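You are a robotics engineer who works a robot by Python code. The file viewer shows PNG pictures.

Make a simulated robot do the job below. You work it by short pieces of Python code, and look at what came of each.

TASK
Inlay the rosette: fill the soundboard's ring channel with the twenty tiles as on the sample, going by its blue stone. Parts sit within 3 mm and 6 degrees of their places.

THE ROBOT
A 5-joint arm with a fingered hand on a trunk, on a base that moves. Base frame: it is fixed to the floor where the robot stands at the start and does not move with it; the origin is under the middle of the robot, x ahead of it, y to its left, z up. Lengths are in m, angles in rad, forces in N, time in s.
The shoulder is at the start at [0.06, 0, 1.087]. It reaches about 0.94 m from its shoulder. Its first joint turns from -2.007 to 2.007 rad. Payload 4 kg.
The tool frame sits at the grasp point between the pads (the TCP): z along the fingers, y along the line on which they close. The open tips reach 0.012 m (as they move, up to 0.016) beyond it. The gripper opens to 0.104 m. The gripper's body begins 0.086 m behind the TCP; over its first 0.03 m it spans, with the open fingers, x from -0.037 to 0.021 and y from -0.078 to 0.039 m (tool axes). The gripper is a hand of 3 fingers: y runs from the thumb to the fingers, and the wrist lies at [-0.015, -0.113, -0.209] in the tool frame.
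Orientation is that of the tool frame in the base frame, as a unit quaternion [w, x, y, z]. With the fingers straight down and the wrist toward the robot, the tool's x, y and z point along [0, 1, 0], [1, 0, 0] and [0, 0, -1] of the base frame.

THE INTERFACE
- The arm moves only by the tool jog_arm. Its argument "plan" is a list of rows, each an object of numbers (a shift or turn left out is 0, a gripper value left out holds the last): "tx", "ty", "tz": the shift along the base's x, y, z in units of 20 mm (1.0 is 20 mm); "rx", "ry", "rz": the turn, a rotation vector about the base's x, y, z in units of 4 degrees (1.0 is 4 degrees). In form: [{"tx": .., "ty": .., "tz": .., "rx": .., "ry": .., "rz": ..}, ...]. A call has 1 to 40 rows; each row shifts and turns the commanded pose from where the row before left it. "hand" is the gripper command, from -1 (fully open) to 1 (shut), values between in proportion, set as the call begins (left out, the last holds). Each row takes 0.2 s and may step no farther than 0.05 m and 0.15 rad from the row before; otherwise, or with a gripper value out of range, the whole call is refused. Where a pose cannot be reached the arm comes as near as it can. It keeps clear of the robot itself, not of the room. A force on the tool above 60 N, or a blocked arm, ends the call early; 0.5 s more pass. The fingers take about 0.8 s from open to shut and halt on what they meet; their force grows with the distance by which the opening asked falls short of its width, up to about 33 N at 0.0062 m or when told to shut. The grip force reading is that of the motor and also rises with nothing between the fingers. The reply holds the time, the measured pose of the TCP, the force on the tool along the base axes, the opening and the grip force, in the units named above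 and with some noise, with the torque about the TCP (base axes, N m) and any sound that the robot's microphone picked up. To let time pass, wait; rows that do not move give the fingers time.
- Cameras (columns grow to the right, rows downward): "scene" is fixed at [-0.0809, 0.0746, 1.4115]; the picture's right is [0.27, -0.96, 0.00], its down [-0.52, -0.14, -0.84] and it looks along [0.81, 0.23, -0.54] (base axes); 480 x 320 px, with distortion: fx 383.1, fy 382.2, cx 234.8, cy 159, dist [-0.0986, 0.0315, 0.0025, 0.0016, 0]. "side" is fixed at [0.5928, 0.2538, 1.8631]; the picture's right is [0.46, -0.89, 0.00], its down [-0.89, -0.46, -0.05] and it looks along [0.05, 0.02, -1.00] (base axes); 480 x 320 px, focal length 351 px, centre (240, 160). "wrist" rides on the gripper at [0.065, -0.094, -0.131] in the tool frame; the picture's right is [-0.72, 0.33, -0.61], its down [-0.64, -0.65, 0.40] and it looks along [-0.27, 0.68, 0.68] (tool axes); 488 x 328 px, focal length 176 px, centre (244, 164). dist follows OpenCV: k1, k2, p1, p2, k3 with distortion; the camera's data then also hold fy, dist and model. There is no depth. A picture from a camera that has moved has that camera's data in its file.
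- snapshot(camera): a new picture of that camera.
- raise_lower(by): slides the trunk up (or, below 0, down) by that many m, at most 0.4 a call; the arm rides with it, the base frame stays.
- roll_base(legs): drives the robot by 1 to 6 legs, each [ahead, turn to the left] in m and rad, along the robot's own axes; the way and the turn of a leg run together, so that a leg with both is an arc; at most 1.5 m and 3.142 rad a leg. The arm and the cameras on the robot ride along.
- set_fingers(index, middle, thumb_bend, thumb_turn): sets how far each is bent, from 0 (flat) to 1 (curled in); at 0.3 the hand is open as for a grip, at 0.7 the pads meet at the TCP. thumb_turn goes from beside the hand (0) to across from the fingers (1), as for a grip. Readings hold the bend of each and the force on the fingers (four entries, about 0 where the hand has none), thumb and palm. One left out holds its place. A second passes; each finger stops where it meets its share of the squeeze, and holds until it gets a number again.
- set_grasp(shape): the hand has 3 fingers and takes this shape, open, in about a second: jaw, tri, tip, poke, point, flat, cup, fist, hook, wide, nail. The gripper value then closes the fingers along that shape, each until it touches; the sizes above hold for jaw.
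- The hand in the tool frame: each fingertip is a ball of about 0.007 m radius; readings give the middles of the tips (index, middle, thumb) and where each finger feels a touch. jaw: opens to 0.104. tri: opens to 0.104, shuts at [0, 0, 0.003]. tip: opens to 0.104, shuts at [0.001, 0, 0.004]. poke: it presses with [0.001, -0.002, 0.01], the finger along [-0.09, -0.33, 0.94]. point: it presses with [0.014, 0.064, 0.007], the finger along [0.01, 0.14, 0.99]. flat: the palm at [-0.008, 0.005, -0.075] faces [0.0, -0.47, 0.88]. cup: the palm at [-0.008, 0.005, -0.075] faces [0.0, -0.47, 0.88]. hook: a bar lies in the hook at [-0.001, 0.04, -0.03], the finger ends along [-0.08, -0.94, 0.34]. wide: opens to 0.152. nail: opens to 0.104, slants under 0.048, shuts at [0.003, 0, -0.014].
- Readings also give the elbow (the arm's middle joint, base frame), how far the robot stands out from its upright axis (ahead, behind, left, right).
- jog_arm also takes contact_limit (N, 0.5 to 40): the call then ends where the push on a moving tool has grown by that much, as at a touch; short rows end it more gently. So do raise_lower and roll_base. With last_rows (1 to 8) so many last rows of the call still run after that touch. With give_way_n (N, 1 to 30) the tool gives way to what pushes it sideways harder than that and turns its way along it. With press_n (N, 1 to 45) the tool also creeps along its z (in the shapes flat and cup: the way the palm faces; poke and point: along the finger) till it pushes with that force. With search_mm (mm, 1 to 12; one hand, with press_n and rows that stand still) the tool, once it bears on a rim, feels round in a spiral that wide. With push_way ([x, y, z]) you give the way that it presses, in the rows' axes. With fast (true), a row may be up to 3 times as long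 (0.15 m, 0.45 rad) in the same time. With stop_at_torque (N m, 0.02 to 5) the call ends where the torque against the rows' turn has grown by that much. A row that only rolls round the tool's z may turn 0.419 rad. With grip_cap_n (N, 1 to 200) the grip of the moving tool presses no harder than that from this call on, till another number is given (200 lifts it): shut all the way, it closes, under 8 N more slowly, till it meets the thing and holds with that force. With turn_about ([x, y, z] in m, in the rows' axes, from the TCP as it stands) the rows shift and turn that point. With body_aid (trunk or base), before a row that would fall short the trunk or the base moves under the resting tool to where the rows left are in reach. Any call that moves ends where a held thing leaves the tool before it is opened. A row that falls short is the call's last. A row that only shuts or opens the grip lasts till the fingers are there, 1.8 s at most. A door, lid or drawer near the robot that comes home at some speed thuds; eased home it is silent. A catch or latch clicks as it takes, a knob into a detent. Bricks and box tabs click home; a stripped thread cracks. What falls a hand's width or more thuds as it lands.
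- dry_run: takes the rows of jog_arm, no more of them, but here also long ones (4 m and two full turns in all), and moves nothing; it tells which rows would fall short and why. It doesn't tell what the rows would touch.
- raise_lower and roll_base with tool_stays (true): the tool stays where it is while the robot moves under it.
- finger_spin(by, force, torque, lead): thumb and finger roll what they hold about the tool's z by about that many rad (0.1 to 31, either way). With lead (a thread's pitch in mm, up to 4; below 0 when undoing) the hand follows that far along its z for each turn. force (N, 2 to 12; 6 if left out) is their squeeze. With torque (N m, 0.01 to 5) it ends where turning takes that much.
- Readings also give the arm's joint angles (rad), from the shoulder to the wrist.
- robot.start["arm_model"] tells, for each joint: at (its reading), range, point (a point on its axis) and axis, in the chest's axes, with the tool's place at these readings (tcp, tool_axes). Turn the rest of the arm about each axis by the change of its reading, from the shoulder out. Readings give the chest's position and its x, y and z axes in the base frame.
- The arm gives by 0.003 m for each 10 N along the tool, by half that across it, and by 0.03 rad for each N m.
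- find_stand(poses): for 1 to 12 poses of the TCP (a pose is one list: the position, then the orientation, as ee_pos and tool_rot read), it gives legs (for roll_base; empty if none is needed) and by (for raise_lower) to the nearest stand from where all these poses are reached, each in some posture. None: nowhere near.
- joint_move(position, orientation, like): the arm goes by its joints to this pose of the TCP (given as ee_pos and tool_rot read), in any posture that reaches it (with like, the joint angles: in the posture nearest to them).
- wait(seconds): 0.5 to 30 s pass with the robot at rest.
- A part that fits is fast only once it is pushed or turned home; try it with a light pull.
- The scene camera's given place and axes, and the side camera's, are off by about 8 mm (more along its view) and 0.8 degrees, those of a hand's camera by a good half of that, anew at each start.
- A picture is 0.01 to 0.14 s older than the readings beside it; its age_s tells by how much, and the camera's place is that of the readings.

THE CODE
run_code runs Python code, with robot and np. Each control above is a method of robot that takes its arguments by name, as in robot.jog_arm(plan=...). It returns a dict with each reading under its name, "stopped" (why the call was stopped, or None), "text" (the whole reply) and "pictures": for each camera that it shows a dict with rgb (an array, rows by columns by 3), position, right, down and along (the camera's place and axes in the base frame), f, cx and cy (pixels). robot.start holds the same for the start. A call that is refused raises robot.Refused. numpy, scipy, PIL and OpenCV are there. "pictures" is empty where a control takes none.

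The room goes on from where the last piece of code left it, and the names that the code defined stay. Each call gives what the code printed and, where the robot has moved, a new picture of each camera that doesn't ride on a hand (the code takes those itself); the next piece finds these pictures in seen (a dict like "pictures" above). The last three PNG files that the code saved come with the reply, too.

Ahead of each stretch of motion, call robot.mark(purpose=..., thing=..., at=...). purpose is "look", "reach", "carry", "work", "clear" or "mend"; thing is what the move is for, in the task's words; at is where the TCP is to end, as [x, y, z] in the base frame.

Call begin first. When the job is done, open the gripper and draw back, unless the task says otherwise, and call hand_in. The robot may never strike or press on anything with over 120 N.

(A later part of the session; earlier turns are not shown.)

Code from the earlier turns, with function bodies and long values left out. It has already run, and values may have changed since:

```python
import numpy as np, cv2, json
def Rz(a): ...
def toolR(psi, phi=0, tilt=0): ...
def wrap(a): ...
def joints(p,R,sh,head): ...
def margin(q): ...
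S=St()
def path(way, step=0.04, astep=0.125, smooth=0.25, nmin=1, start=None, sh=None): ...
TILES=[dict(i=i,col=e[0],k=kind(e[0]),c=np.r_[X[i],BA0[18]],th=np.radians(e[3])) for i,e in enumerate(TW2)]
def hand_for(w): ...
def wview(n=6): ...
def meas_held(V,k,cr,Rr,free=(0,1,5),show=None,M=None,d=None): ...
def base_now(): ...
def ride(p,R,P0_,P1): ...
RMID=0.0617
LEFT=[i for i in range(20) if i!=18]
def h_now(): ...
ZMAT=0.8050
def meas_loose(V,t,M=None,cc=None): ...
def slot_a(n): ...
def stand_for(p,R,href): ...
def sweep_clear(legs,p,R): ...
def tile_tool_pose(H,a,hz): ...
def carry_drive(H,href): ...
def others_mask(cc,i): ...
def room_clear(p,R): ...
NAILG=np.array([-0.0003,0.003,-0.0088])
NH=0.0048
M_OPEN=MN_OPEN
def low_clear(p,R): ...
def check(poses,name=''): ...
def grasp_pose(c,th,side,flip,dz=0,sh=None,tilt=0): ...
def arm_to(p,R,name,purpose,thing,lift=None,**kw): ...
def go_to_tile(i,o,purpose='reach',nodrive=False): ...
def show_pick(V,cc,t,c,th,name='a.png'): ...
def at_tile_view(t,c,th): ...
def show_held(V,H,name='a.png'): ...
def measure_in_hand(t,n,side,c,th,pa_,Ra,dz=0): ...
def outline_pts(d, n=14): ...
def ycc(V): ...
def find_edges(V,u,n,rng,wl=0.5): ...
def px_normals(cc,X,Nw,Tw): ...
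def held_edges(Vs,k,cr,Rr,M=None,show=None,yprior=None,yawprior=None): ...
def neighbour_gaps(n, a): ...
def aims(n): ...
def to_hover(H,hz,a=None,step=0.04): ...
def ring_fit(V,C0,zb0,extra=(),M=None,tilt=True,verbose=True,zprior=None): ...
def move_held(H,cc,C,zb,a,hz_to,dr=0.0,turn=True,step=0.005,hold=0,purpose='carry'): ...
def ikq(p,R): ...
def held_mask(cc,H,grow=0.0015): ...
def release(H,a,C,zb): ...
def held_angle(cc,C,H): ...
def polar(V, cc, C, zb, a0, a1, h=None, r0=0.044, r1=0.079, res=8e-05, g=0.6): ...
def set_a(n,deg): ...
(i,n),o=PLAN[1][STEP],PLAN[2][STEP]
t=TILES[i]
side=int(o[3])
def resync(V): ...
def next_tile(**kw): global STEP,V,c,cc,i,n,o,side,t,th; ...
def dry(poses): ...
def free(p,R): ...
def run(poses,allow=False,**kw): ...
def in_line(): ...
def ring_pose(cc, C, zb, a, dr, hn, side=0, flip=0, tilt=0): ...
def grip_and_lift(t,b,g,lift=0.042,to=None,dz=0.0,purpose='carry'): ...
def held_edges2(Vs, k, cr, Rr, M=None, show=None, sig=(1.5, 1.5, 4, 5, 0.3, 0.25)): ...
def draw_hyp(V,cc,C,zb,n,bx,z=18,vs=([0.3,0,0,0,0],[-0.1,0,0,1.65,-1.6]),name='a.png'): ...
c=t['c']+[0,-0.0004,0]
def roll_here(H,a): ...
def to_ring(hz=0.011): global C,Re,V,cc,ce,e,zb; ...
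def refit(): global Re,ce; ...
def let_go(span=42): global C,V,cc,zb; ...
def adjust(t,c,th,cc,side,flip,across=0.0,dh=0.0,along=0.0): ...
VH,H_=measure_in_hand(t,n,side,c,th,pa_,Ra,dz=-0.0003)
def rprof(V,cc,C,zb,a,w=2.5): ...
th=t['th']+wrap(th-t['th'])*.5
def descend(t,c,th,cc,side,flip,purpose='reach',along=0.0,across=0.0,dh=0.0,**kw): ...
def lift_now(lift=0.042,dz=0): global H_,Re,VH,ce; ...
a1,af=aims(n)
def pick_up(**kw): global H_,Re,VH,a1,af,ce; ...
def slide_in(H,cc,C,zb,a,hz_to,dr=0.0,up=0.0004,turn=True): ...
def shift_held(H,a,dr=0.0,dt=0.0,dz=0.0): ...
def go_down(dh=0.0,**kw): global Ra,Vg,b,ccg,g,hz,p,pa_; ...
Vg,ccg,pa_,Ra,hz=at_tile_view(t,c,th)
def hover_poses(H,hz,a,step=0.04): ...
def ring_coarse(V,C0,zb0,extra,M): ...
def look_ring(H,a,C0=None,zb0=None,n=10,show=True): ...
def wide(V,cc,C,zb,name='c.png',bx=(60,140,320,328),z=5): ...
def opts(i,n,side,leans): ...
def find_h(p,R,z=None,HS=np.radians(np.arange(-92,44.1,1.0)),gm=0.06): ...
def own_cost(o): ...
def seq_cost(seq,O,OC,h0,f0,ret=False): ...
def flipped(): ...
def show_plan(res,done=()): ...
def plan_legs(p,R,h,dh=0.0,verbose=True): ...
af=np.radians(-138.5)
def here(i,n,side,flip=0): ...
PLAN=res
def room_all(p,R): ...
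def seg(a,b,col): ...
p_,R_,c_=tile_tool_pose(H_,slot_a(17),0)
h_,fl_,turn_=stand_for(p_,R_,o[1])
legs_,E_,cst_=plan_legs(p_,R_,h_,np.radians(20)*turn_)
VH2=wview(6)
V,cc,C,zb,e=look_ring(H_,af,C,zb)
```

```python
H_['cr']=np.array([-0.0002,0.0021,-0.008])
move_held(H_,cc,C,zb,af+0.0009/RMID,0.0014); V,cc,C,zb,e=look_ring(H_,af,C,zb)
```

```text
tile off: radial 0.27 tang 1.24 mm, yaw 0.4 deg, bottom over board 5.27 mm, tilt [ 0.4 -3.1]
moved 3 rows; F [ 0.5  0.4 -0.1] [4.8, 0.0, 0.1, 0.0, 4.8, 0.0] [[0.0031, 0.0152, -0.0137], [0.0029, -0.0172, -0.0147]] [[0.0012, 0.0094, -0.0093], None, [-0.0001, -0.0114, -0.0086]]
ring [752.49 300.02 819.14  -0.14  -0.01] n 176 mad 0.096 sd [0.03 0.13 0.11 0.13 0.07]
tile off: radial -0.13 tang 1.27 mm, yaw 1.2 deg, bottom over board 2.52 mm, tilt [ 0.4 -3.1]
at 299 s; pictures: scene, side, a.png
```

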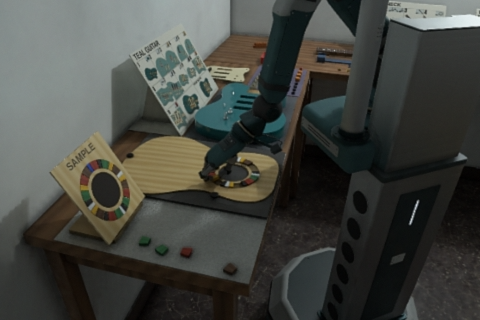

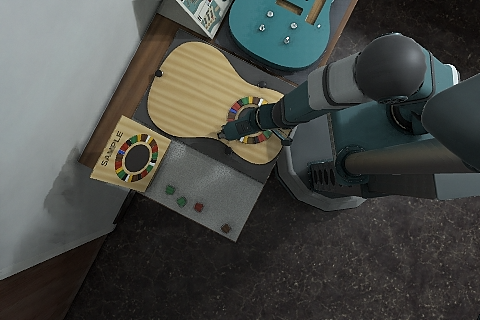

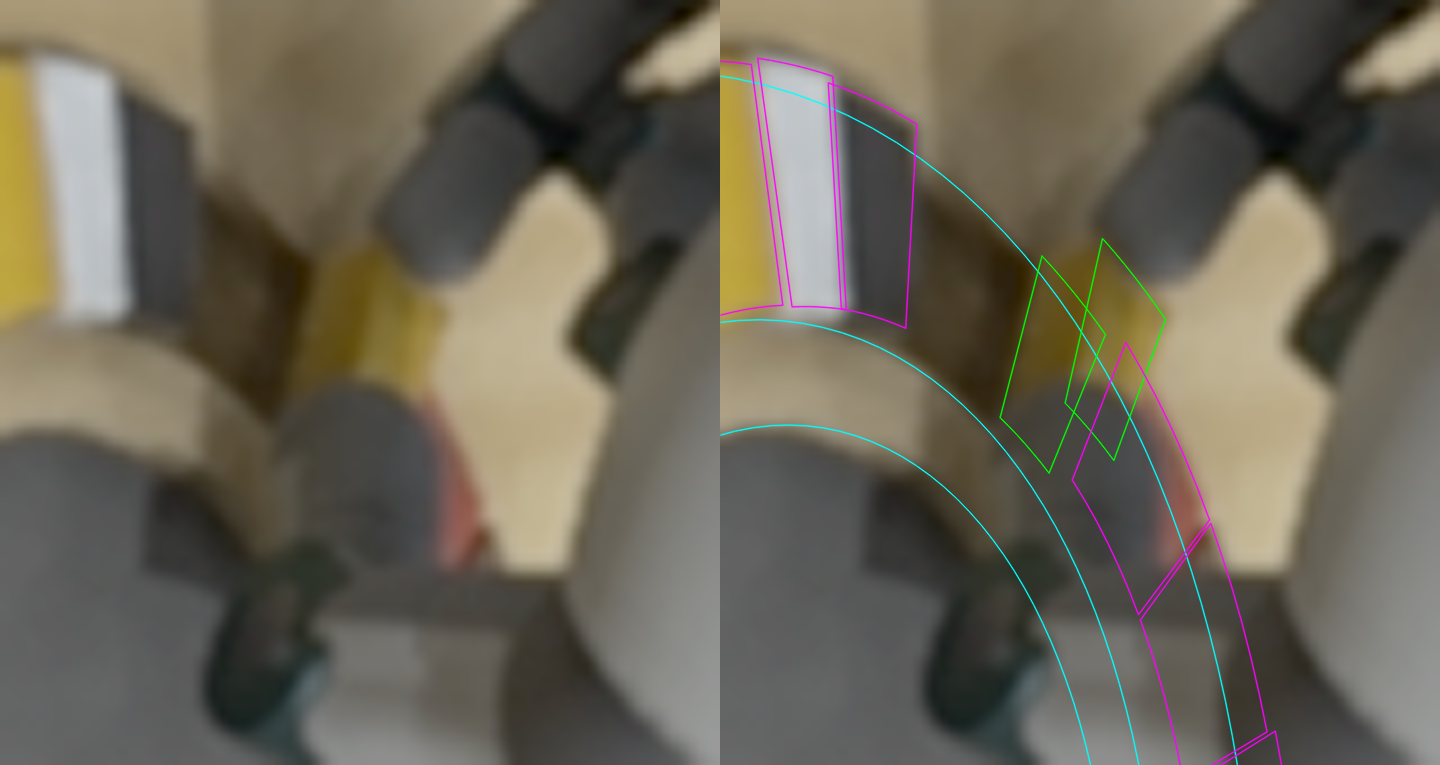

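```python
move_held(H_,cc,C,zb,af,-0.0019); V,cc,C,zb,e=look_ring(H_,af,C,zb)
```

```text
tile off: radial -0.13 tang 1.27 mm, yaw 1.2 deg, bottom over board 2.52 mm, tilt [ 0.4 -3.1]
moved 3 rows; F [-0.9 -0.2  0.5] [4.8, 0.0, 0.0, 0.1, 4.6, 0.0] [[0.0031, 0.0152, -0.0137], [0.0029, -0.0172, -0.0147]] [[0.0013, 0.0097, -0.0085], None, [0.0005, -0.0107, -0.0094]]
ring [753.37 300.61 819.26  -0.18   0.04] n 168 mad 0.078 sd [0.04 0.12 0.12 0.12 0.08]
tile off: radial 0.45 tang 0.23 mm, yaw 0.1 deg, bottom over board -1.17 mm, tilt [ 0.5 -2.2]
at 300 s; pictures: scene, side, a.png
```

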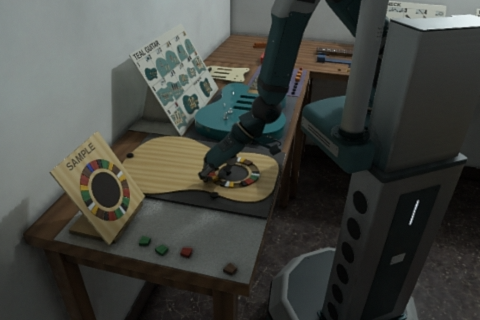

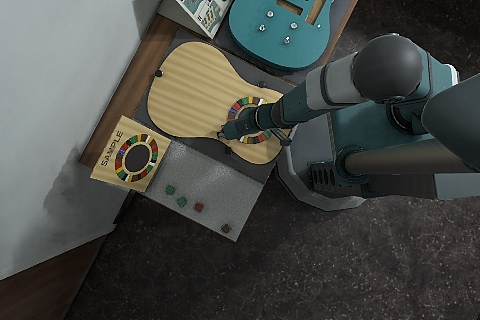

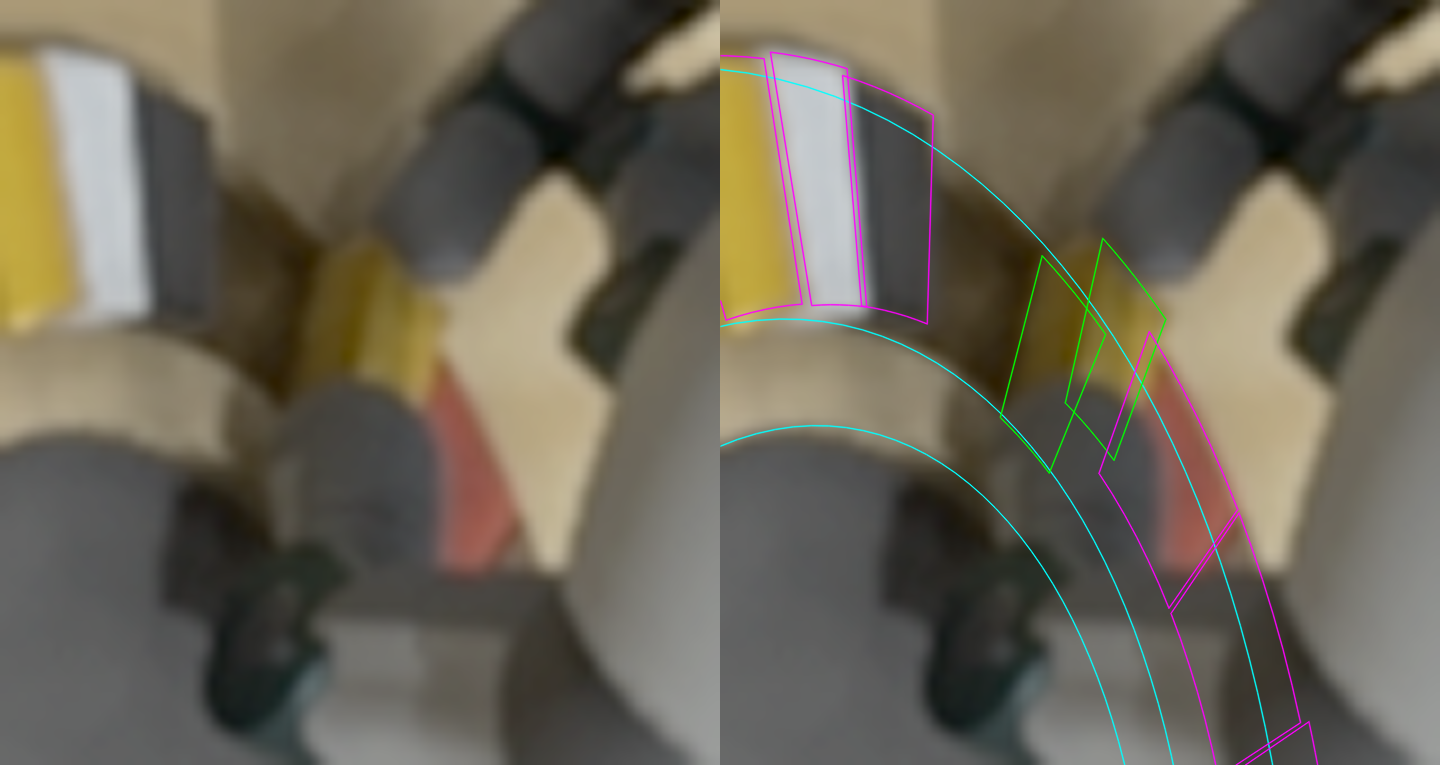

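```python
shift_held(H_,af,dz=-0.0009,dr=-0.0002); V,cc,C,zb,e=look_ring(H_,af,C,zb)
```

```text
F [-1.  -0.9  0.3] [4.8, 0.2, 0.0, 0.0, 4.8, 0.0] [[0.0031, 0.0152, -0.0137], [0.0029, -0.0172, -0.0147]] [[0.0012, 0.01, -0.0096], None, [-0.001, -0.0114, -0.0087]]
ring [753.35 300.75 819.33  -0.25   0.04] n 170 mad 0.088 sd [0.04 0.12 0.12 0.12 0.08]
tile off: radial 0.45 tang 0.41 mm, yaw 0.1 deg, bottom over board -1.35 mm, tilt [ 0.4 -2.1]
at 300 s; pictures: scene, side, a.png
```

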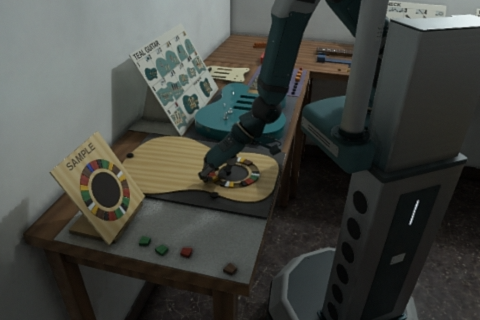

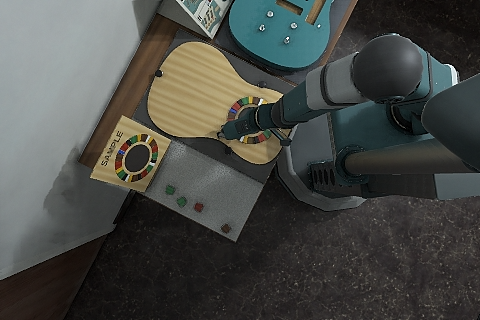

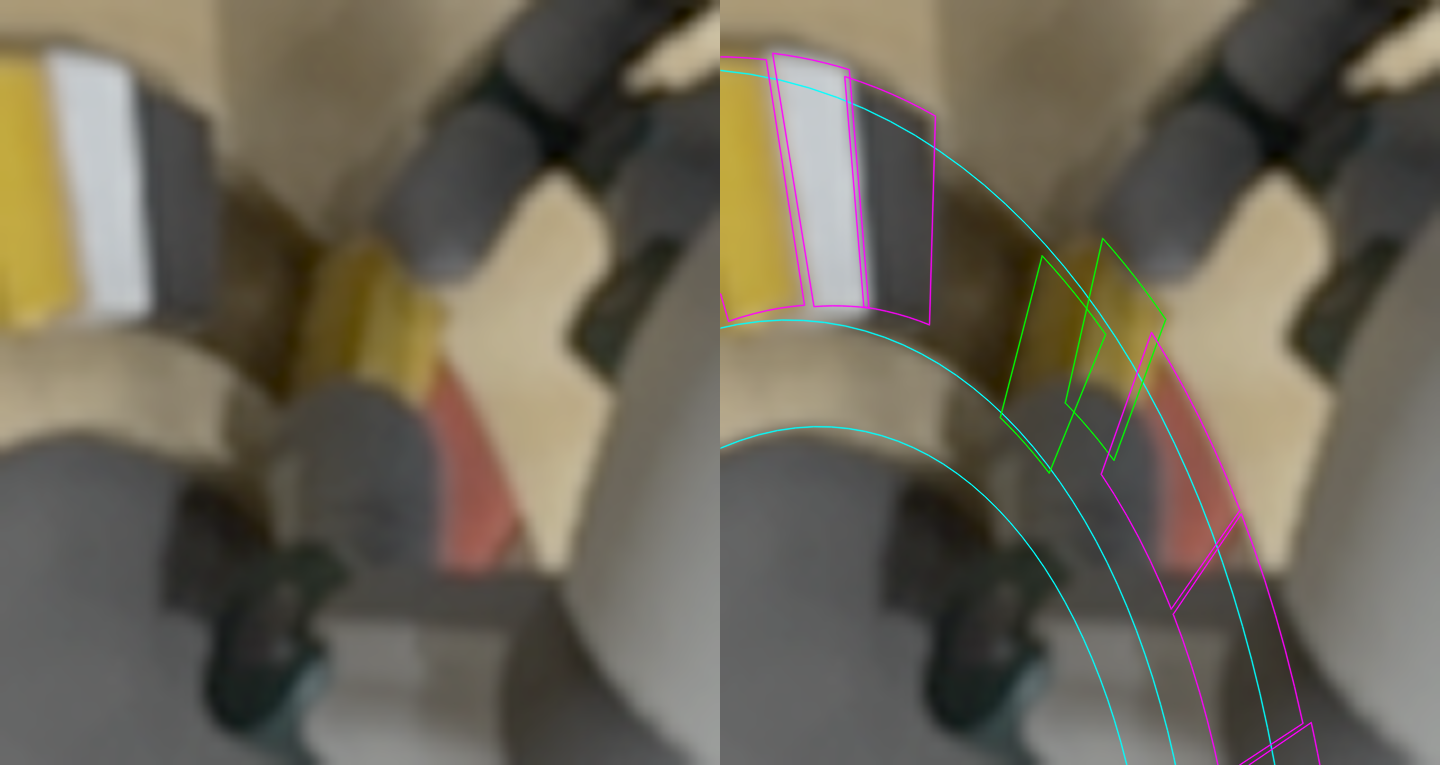

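```python
let_go()
```

```text
opened [-0.1  0.2 -0.6] [0.1, 0.0, 0.0, 0.0, 0.0, 0.0]
ring [753.37 300.7  819.31  -0.18   0.08] n 169 mad 0.084 sd [0.04 0.12 0.11 0.11 0.08]
laid at -221.0 (nominal -220.6)
at 302 s; pictures: scene, side, a.png, b.png
```

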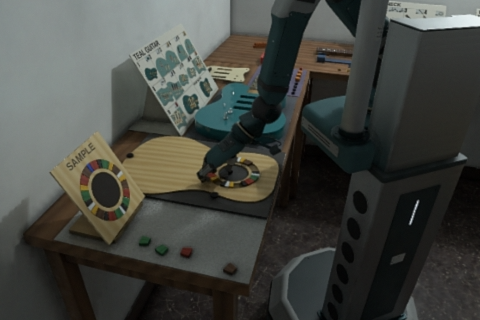

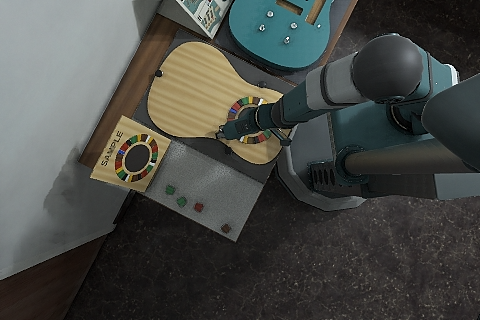

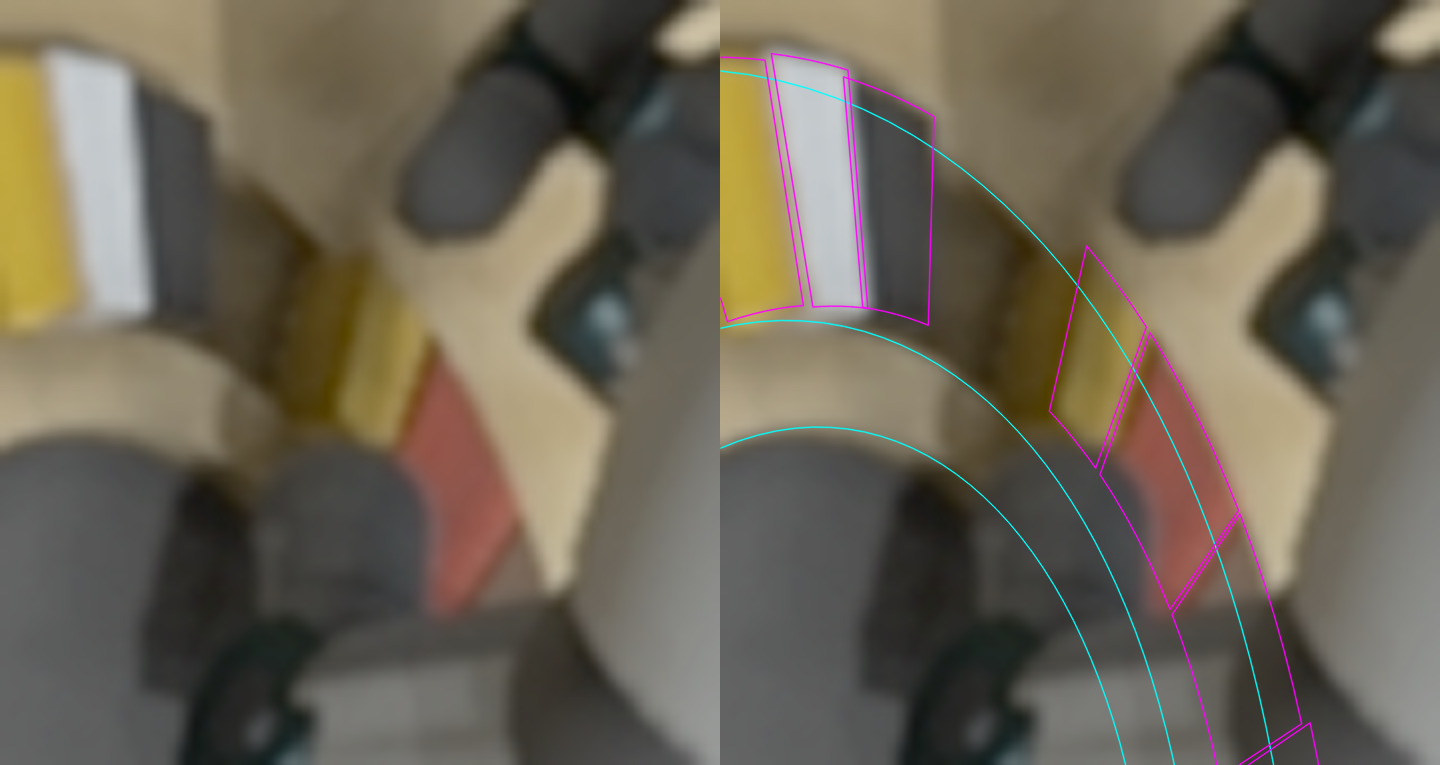

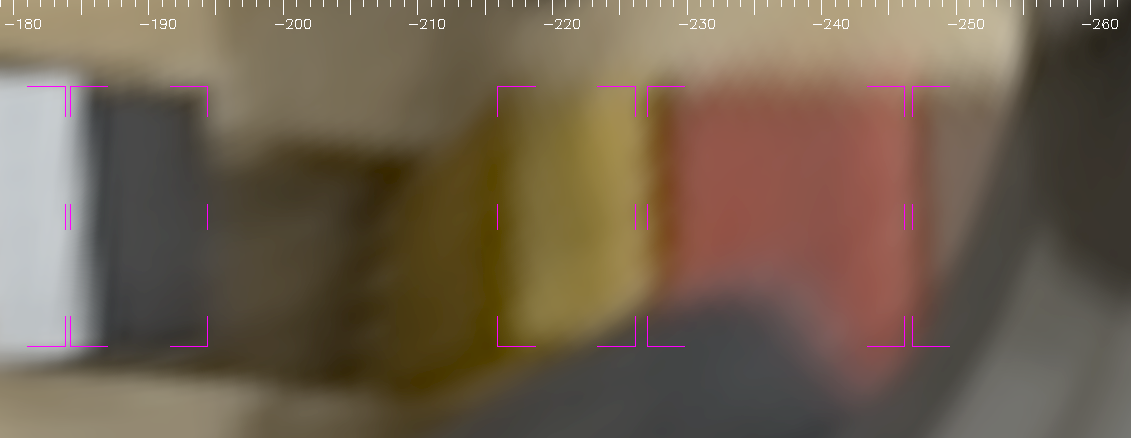

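```python
set_a(17,-221.2); print(np.degrees(h_now()),base_now(),np.degrees(base_now()[2]))
t_=TILES[4]; p_,R_,b_,g_,ph_=grasp_pose(t_['c'],t_['th'],0,0); q=joints(p_,R_,S.sh,S.head); print('lean',np.degrees(ph_),q.round(2),margin(q),room_clear(p_,R_),low_clear(p_,R_))
opts(4,8,0,(np.degrees(ph_),-12)); in_line()
H__=dict(cr=R_.T@(t_['c']-p_),Rr=R_.T@Rz(t_['th']))
try: roll_here(H__,slot_a(8))
except Exception as ex: print('no',ex)
```

```text
38.49490455692998 [ 0.891  -0.0962  0.605 ] 34.66580211592388
lean -13.632159944230288 [-1.81  0.92  1.55 -0.01 -0.38] -0.020793963189885467 0.08266659215667747 0.01548693149173741
-13.632159944230288 [(38.7, 0, 1)] room 0.083 low 0.015 -> [(23.5, 1, 0)] room 0.068 low 0.025
-12 [(41.3, 0, 0)] room 0.082 low 0.016 -> [(24.9, 1, 0)] room 0.071 low 0.026
1 4 G lean -12 []
2 8 R lean -15 []
3 16 B lean -15 []
4 3 G lean -24 []
from here: roll 17.6 deg, margin -0.02 [-1.5   0.74  1.9   1.16 -3.03]
at 302 s; pictures: none, as the robot has not moved
```

```python
t_=TILES[4]; o_=PLAN[2][1]; R_=toolR(t_['th'],o_[2],0); pg_=np.r_[t_['c'][:2],ZMAT+NH]-R_@NAILG; h_,fl_,turn_=stand_for(pg_,R_,o_[0]); legs_,E_,cst_=plan_legs(pg_,R_,h_,np.radians(20)*turn_)
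assert abs(o_[0]-h_now())>=np.radians(2.6) or o_[6]
next_tile()
```

```text
legs [[0.022, 0.154]] end [ 0.9084 -0.082 ] 43.5 radius 0.532 clear 0.053 margin 0.10 cost 2.3
tile 4 G slot 8 [ 41.  25. -12.] [ 0. -0.  1.  0.  0.] h now 38.5
legs [[0.022, 0.154]] end [ 0.9084 -0.082 ] 43.5 radius 0.532 clear 0.053 margin 0.10 cost 2.3
pre-drive pose [0.5044 0.4266 0.8431] hand clearance 0.054
reach rows 8 room 0.054 low 0.042 joint margin 0.10
drove: off by mm [ 2.4 -0.4] deg 0.06 stopped None
mat: shift [ 4.01 -1.5  -0.45] turn [-0.2   0.02  0.04] ncc 0.67 n 17192
tile moved [-0.1 -0.2  0. ] 1.6 arm off [ 0.9 -0.3 -0.8]
h 41.1
at 305 s; pictures: scene, side, a.png
```

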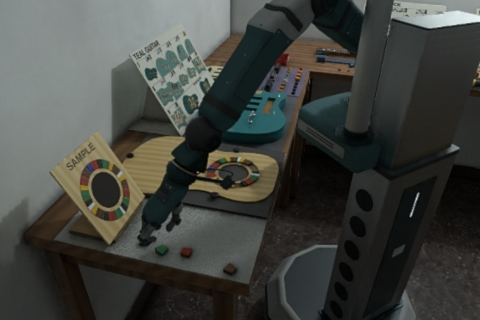

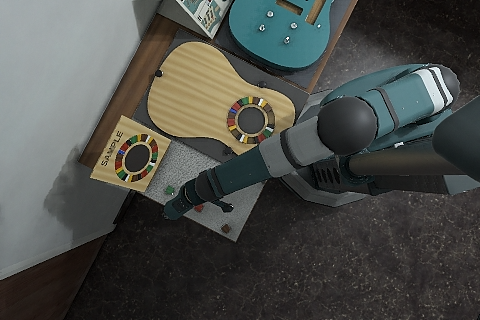

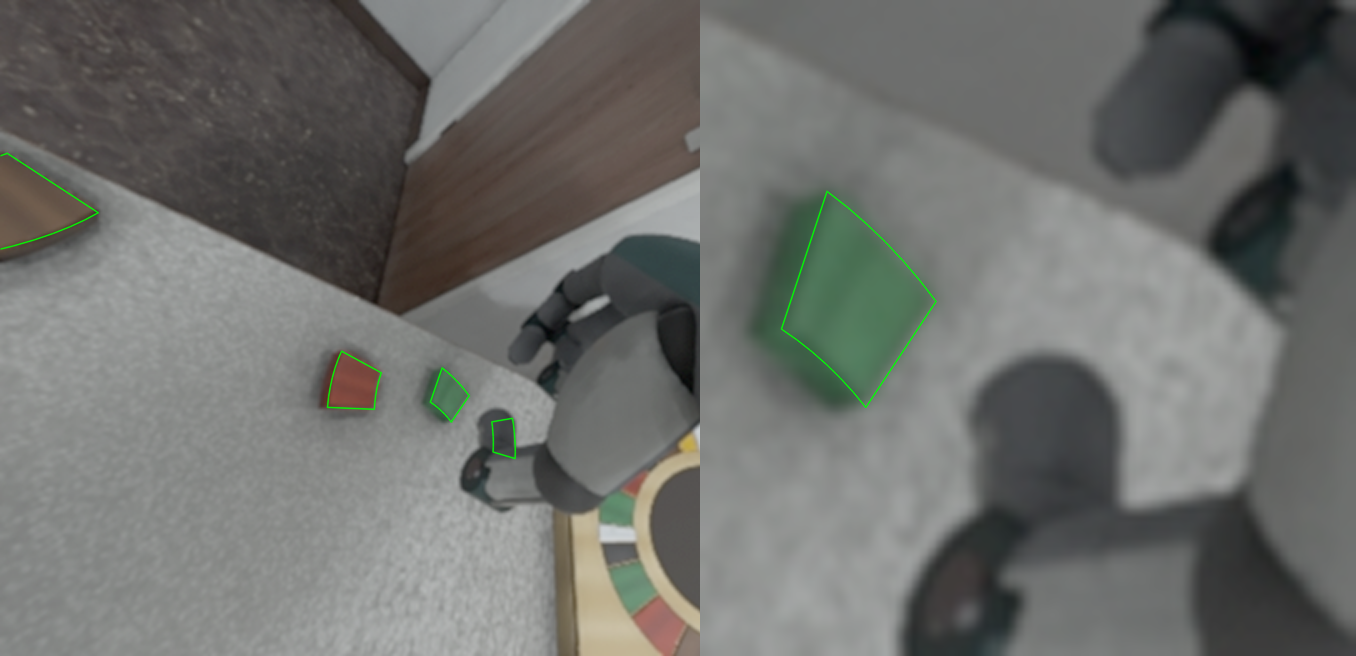

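```python
go_down(dh=0.0005)
```

```text
down rows 4 room 0.082 low 0.015 joint margin 0.10
at tile: lean -12.8 F [ 0.1  0.4 -0.5] [0.1, 0.0, 0.1, 0.0, 0.0, 0.1] None
mat: shift [ 2.46 -2.24 -0.17] turn [-0.2   0.23  0.04] ncc 0.64 n 13978
tile from pinch: along -0.4 across 1.2 mm, yaw 0.2; nails over mat 2.75 mm
at 306 s; pictures: scene, side, a.png
```

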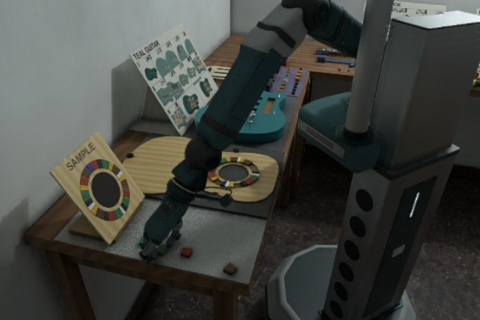

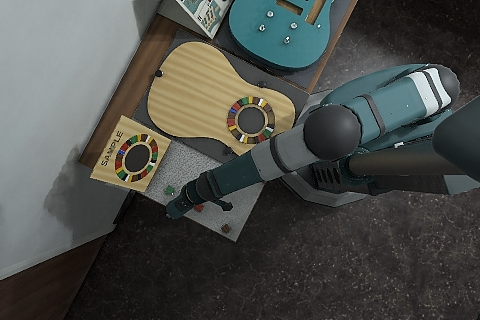

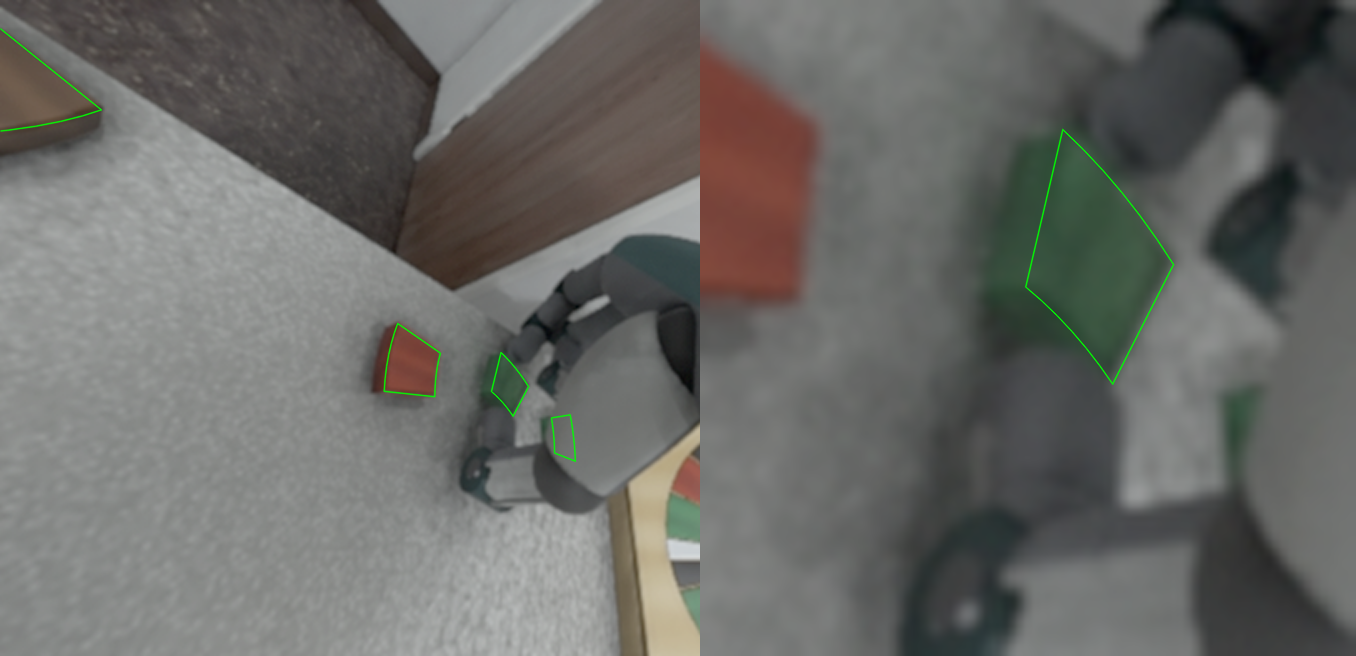

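```python
p,b,g=adjust(t,c,th,ccg,side,int(o[4])); Vg,ccg,pa_,Ra,hz=at_tile_view(t,c,th)
```

```text
adjust rows 1 room 0.084 low 0.017 joint margin 0.09
at tile: lean -12.9 F [-0.1  1.2 -1.3] [0.1, 0.0, 0.0, 0.1, 0.0, 0.0] None
mat: shift [ 2.54 -2.39 -1.78] turn [-0.05  0.26 -0.01] ncc 0.64 n 14286
tile from pinch: along 0.1 across 0.5 mm, yaw 0.2; nails over mat 5.39 mm
at 307 s; pictures: scene, side, a.png
```

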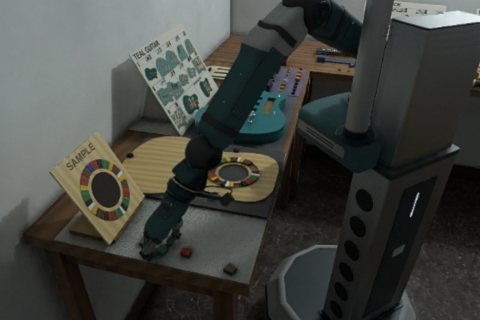

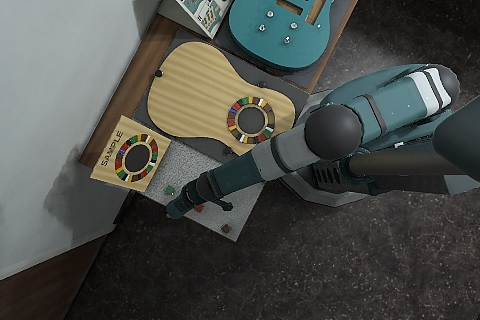

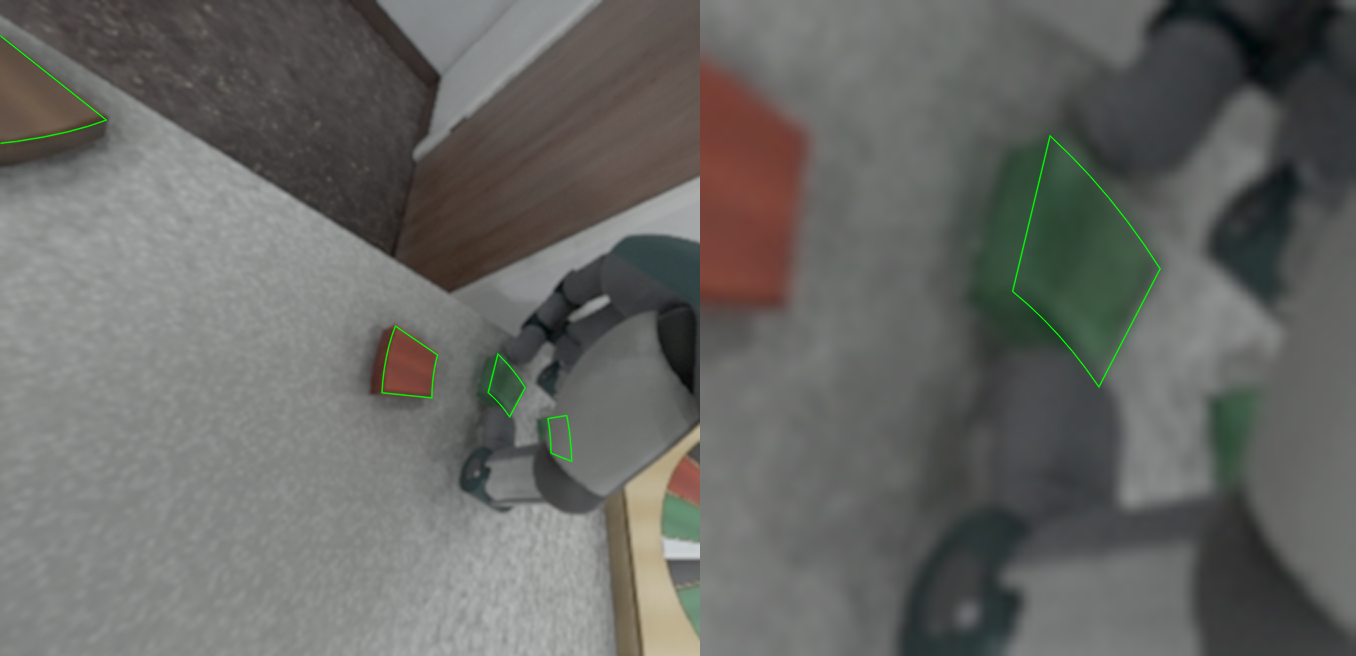

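```python
hz=0.0057; pick_up(lift=0.05)
```

```text
gripped: spacing 32.2 [5.4, 0.0, 0.0, 0.1, 5.7, 0.1] [[0.003, 0.0151, -0.0129], [0.0018, -0.0171, -0.0156]] [[0.0011, 0.0093, -0.0087], None, [0.0011, -0.0111, -0.0091]] [0.1 0.6 1.9]
lift rows 5 room 0.087 low 0.023 joint margin 0.09
lifted: spacing 32.2 [2.9, 0.0, 0.0, 0.0, 3.0, 0.0] [[0.003, 0.0151, -0.0129], [0.0018, -0.0171, -0.0156]] [[0.0002, 0.0096, -0.0075], None, [-0.0013, -0.0116, -0.008]]
in hand: before [ 0.3  3.1 -8.4] fit [ 0.22  1.35 -8.37] yaw change 2.3 sd [0.08 0.05 0.08] yaw to pinch 2.5
edges2: n 27 c [ 0.01  1.19 -8.35] yaw -1.7 roll -6.7 grow -0.12 px sd [0.44 0.37 1.28 2.88 0.38 0.19] rms 0.14
aims [-64.  -65.4] [None, np.float64(0.5499999999999863)]
from here: roll 22.4 deg, margin 0.15 [-1.43  0.73  1.93  1.14 -2.85]
at 310 s; pictures: scene, side, b.png, a.png
```

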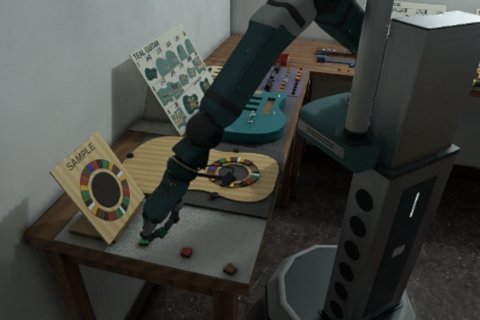

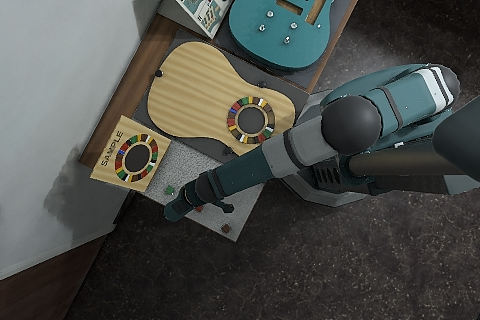

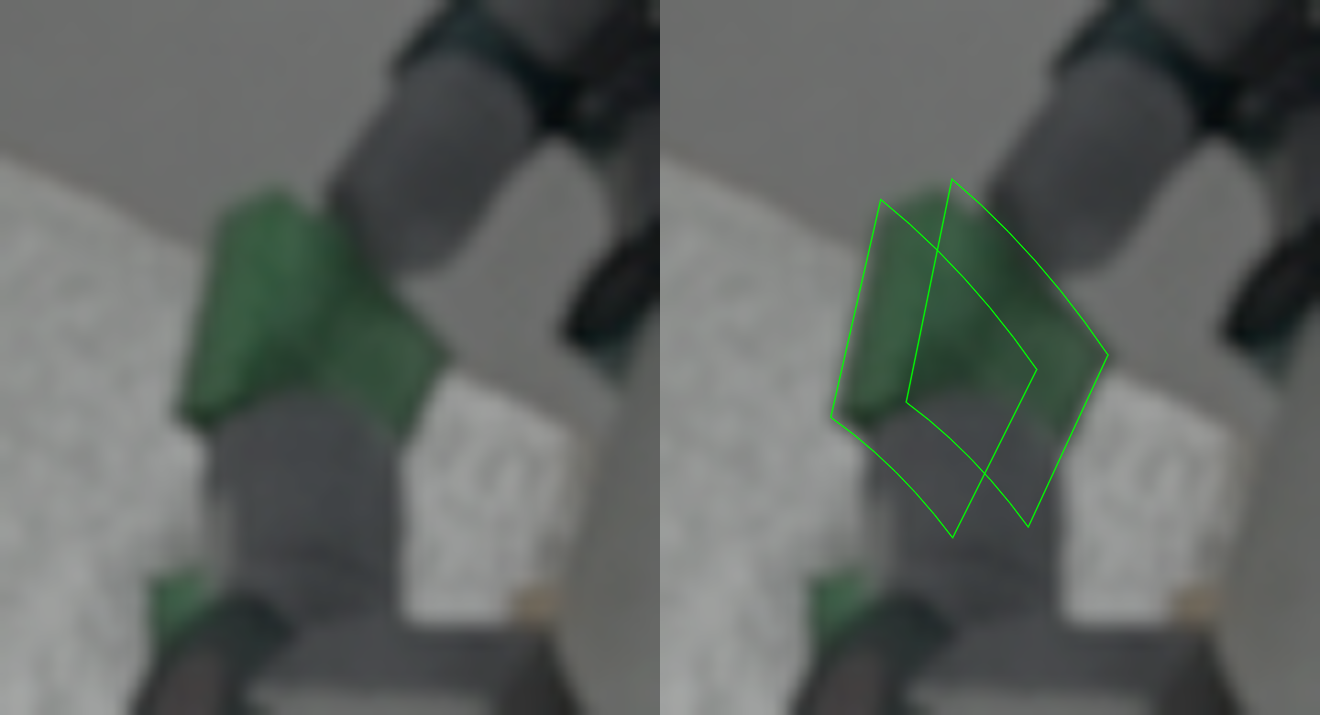

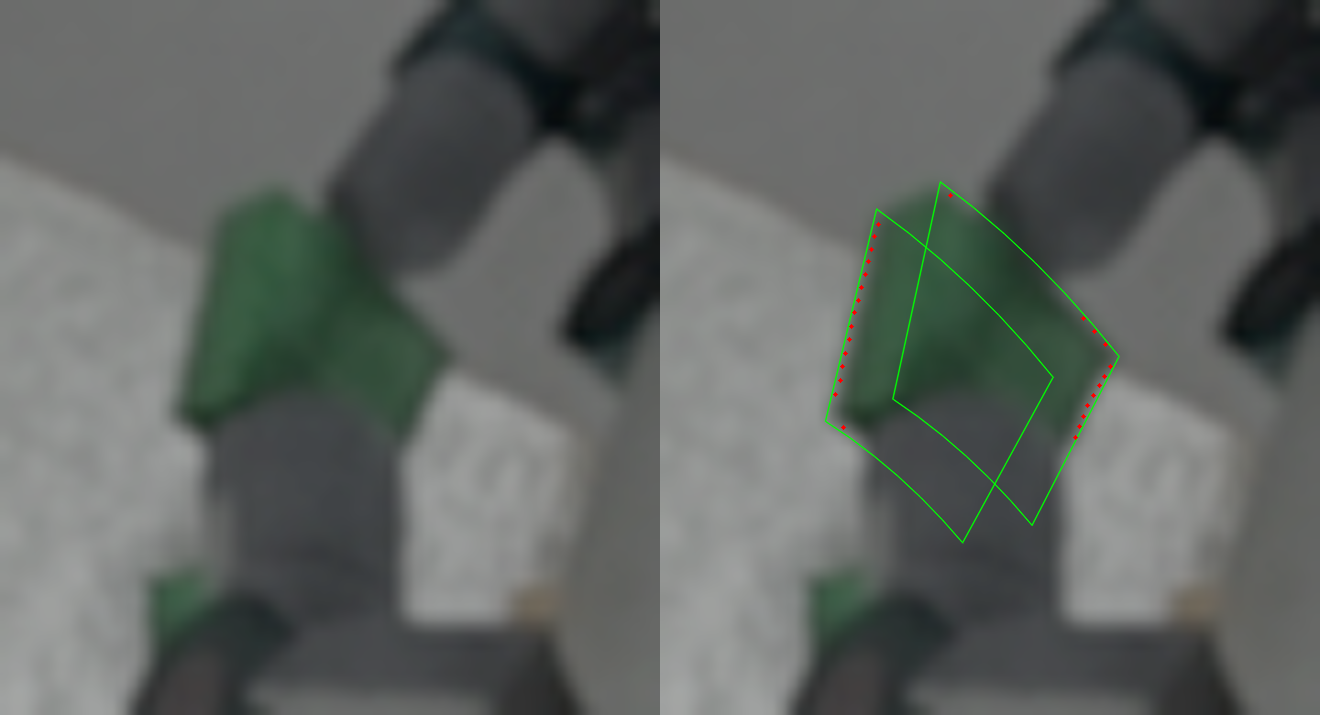

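```python
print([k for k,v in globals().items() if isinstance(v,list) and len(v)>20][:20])
r=robot.wait(seconds=0.8); print(r['finger forces'],r['fingertips'][::2],r.get('touch'),r.get('opening'),r.get('grip force'))
VH2=wview(10); o_=meas_held(VH2,t['k'],H_['cr'],H_['Rr']); print((o_[0]*1e3).round(2),o_[2])
ce2,Re2=held_edges2([VH2],t['k'],H_['cr'],H_['Rr'],show='a.png',sig=(1.5,1.2,4,3,0.3,0.25))
```

```text
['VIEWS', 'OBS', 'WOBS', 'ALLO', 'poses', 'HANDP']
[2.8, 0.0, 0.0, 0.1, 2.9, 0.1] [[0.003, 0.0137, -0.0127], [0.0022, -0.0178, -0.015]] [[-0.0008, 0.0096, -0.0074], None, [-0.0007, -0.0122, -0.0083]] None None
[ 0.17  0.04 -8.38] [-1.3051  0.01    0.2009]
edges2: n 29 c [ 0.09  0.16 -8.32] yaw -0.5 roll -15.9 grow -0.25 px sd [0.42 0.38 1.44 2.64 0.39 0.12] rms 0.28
at 310 s; pictures: scene, side, a.png
```

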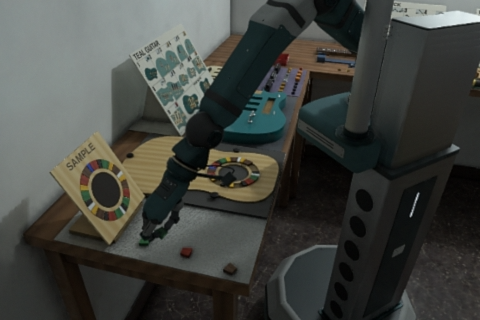

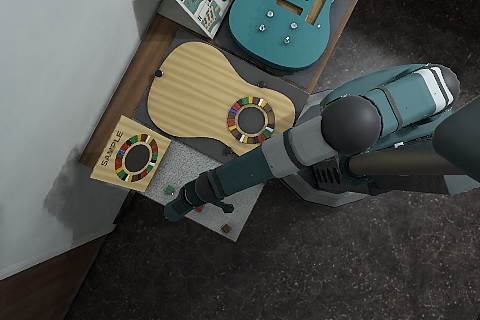

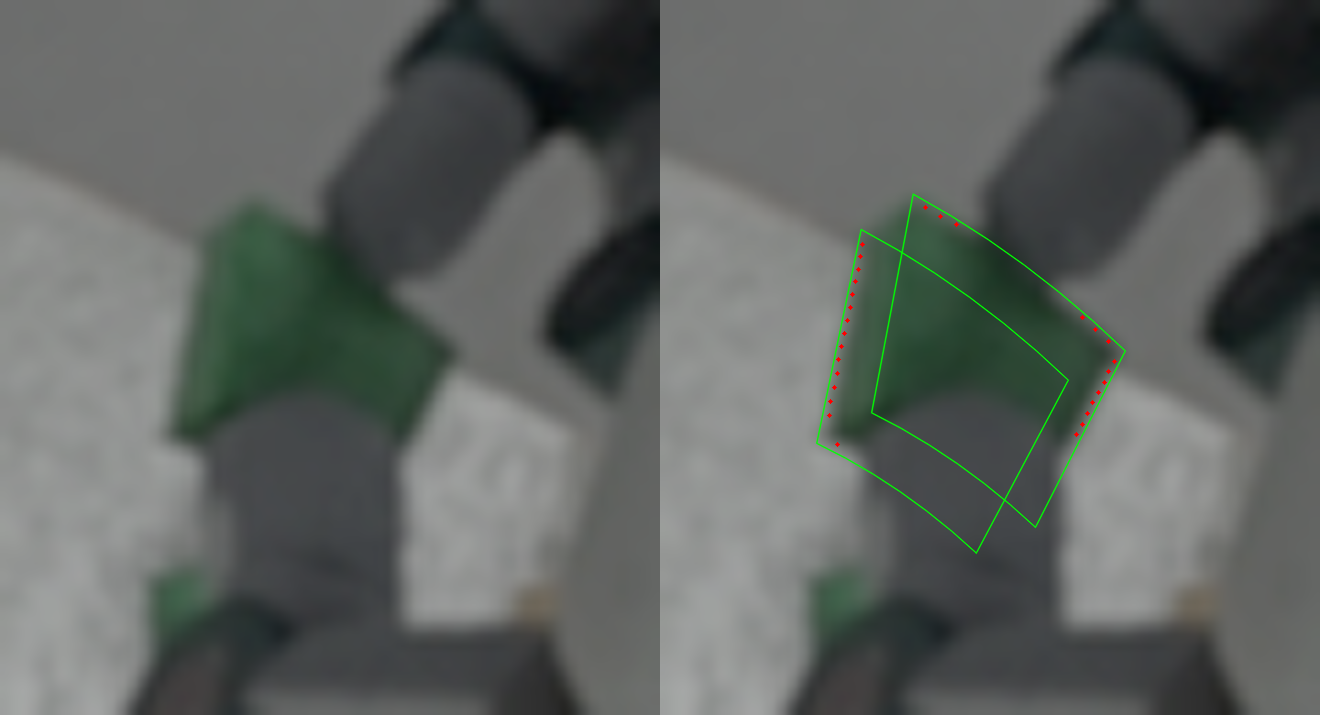

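```python
top_=S.cp.copy(); Rg=grasp_pose(c,th,side,0)[1]
robot.mark(purpose='mend',thing='green tile',at=(top_-[0,0,0.049]).tolist())
poses=path([(top_-[0,0,0.049],b,g)],step=0.0045); idx=[4,8,len(poses)-2,len(poses)-1]; print(len(poses))
r=run([poses[k] for k in idx]); print(S.F,r['finger forces'],r['fingertips'][::2],r.get('touch'))
LEFT.append(4); Vg,ccg,pa_,Ra,hz=at_tile_view(t,c,th)
```

```text
12
[-0.1  0.4  0.4] [3.7, 0.0, 0.0, 0.1, 3.3, 0.0] [[0.003, 0.0137, -0.0127], [0.0022, -0.0178, -0.015]] [[0.0006, 0.0088, -0.0078], None, [-0.0012, -0.0121, -0.0081]]
mat: shift [ 2.46 -1.9  -2.  ] turn [-0.2  -0.08  0.02] ncc 0.64 n 14488
tile from pinch: along -0.3 across -0.3 mm, yaw -0.1; nails over mat 7.25 mm
at 312 s; pictures: scene, side, a.png
```

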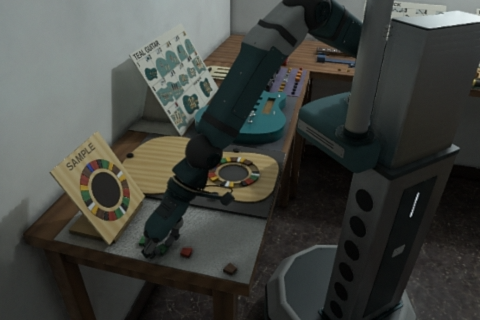

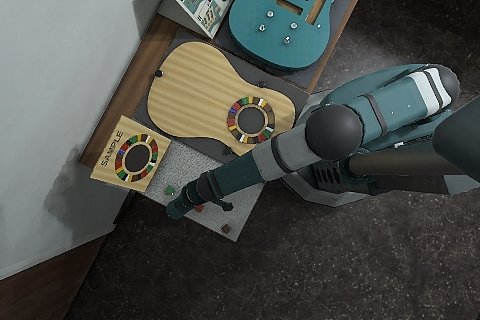

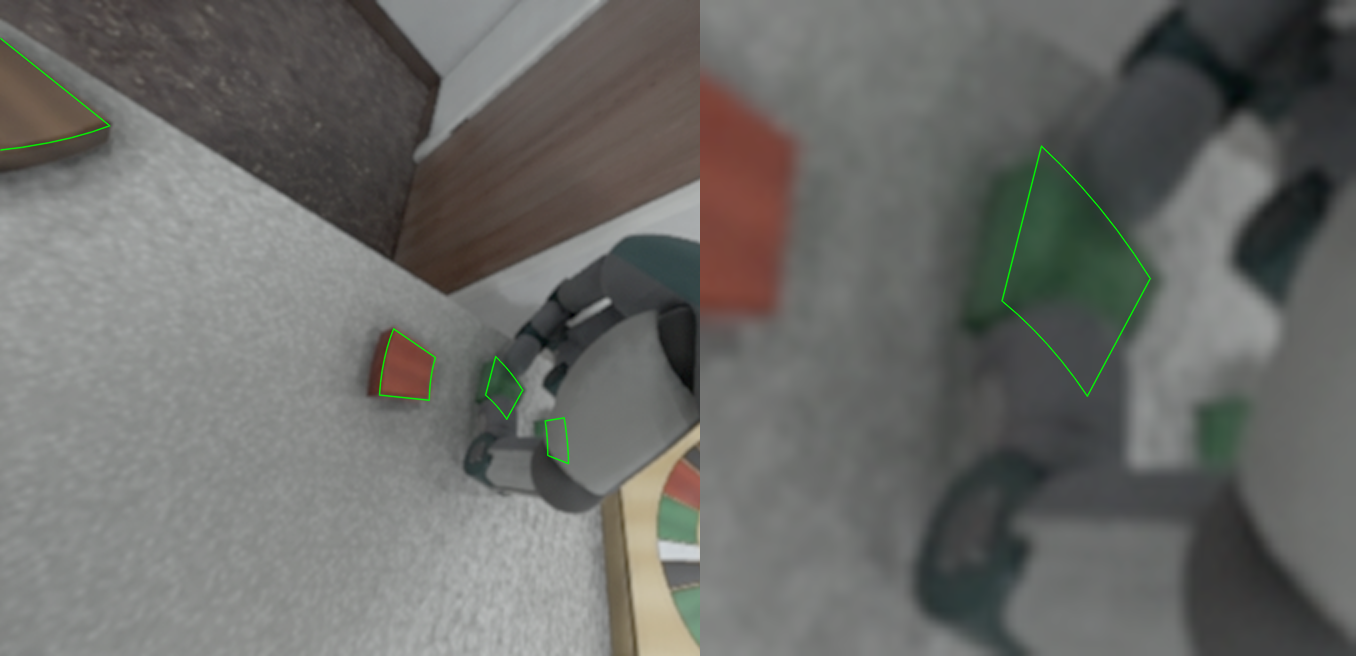

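```python
robot.mark(purpose='mend',thing='green tile',at=(S.cp-[0,0,0.0029]).tolist())
p_=S.cp.copy(); r=run([(p_,S.cR),(p_,S.cR),(p_-[0,0,0.0015],S.cR),(p_-[0,0,0.0029],S.cR)],hand=hand_for(0.029)); print(S.F,r['finger forces'])
Vg,ccg,pa_,Ra,hz=at_tile_view(t,c,th)
c2,th2=meas_loose(Vg,t,M_OPEN*others_mask(ccg,t['i']),ccg); print(((c2-c)*1e3).round(1),np.degrees(wrap(th2-th))); show_pick(Vg,ccg,t,c2,th2)
```

```text
[ 0.1 -0.8  0.2] [0.0, 0.0, 0.1, 0.0, 0.0, 0.0]
mat: shift [ 4.75 -2.52 -0.82] turn [-0.13  0.22 -0.02] ncc 0.64 n 14067
tile from pinch: along -0.0 across -1.0 mm, yaw -0.2; nails over mat 3.26 mm
[0.3 1.4 0. ] -0.42508936859747914
at 313 s; pictures: scene, side, a.png
```

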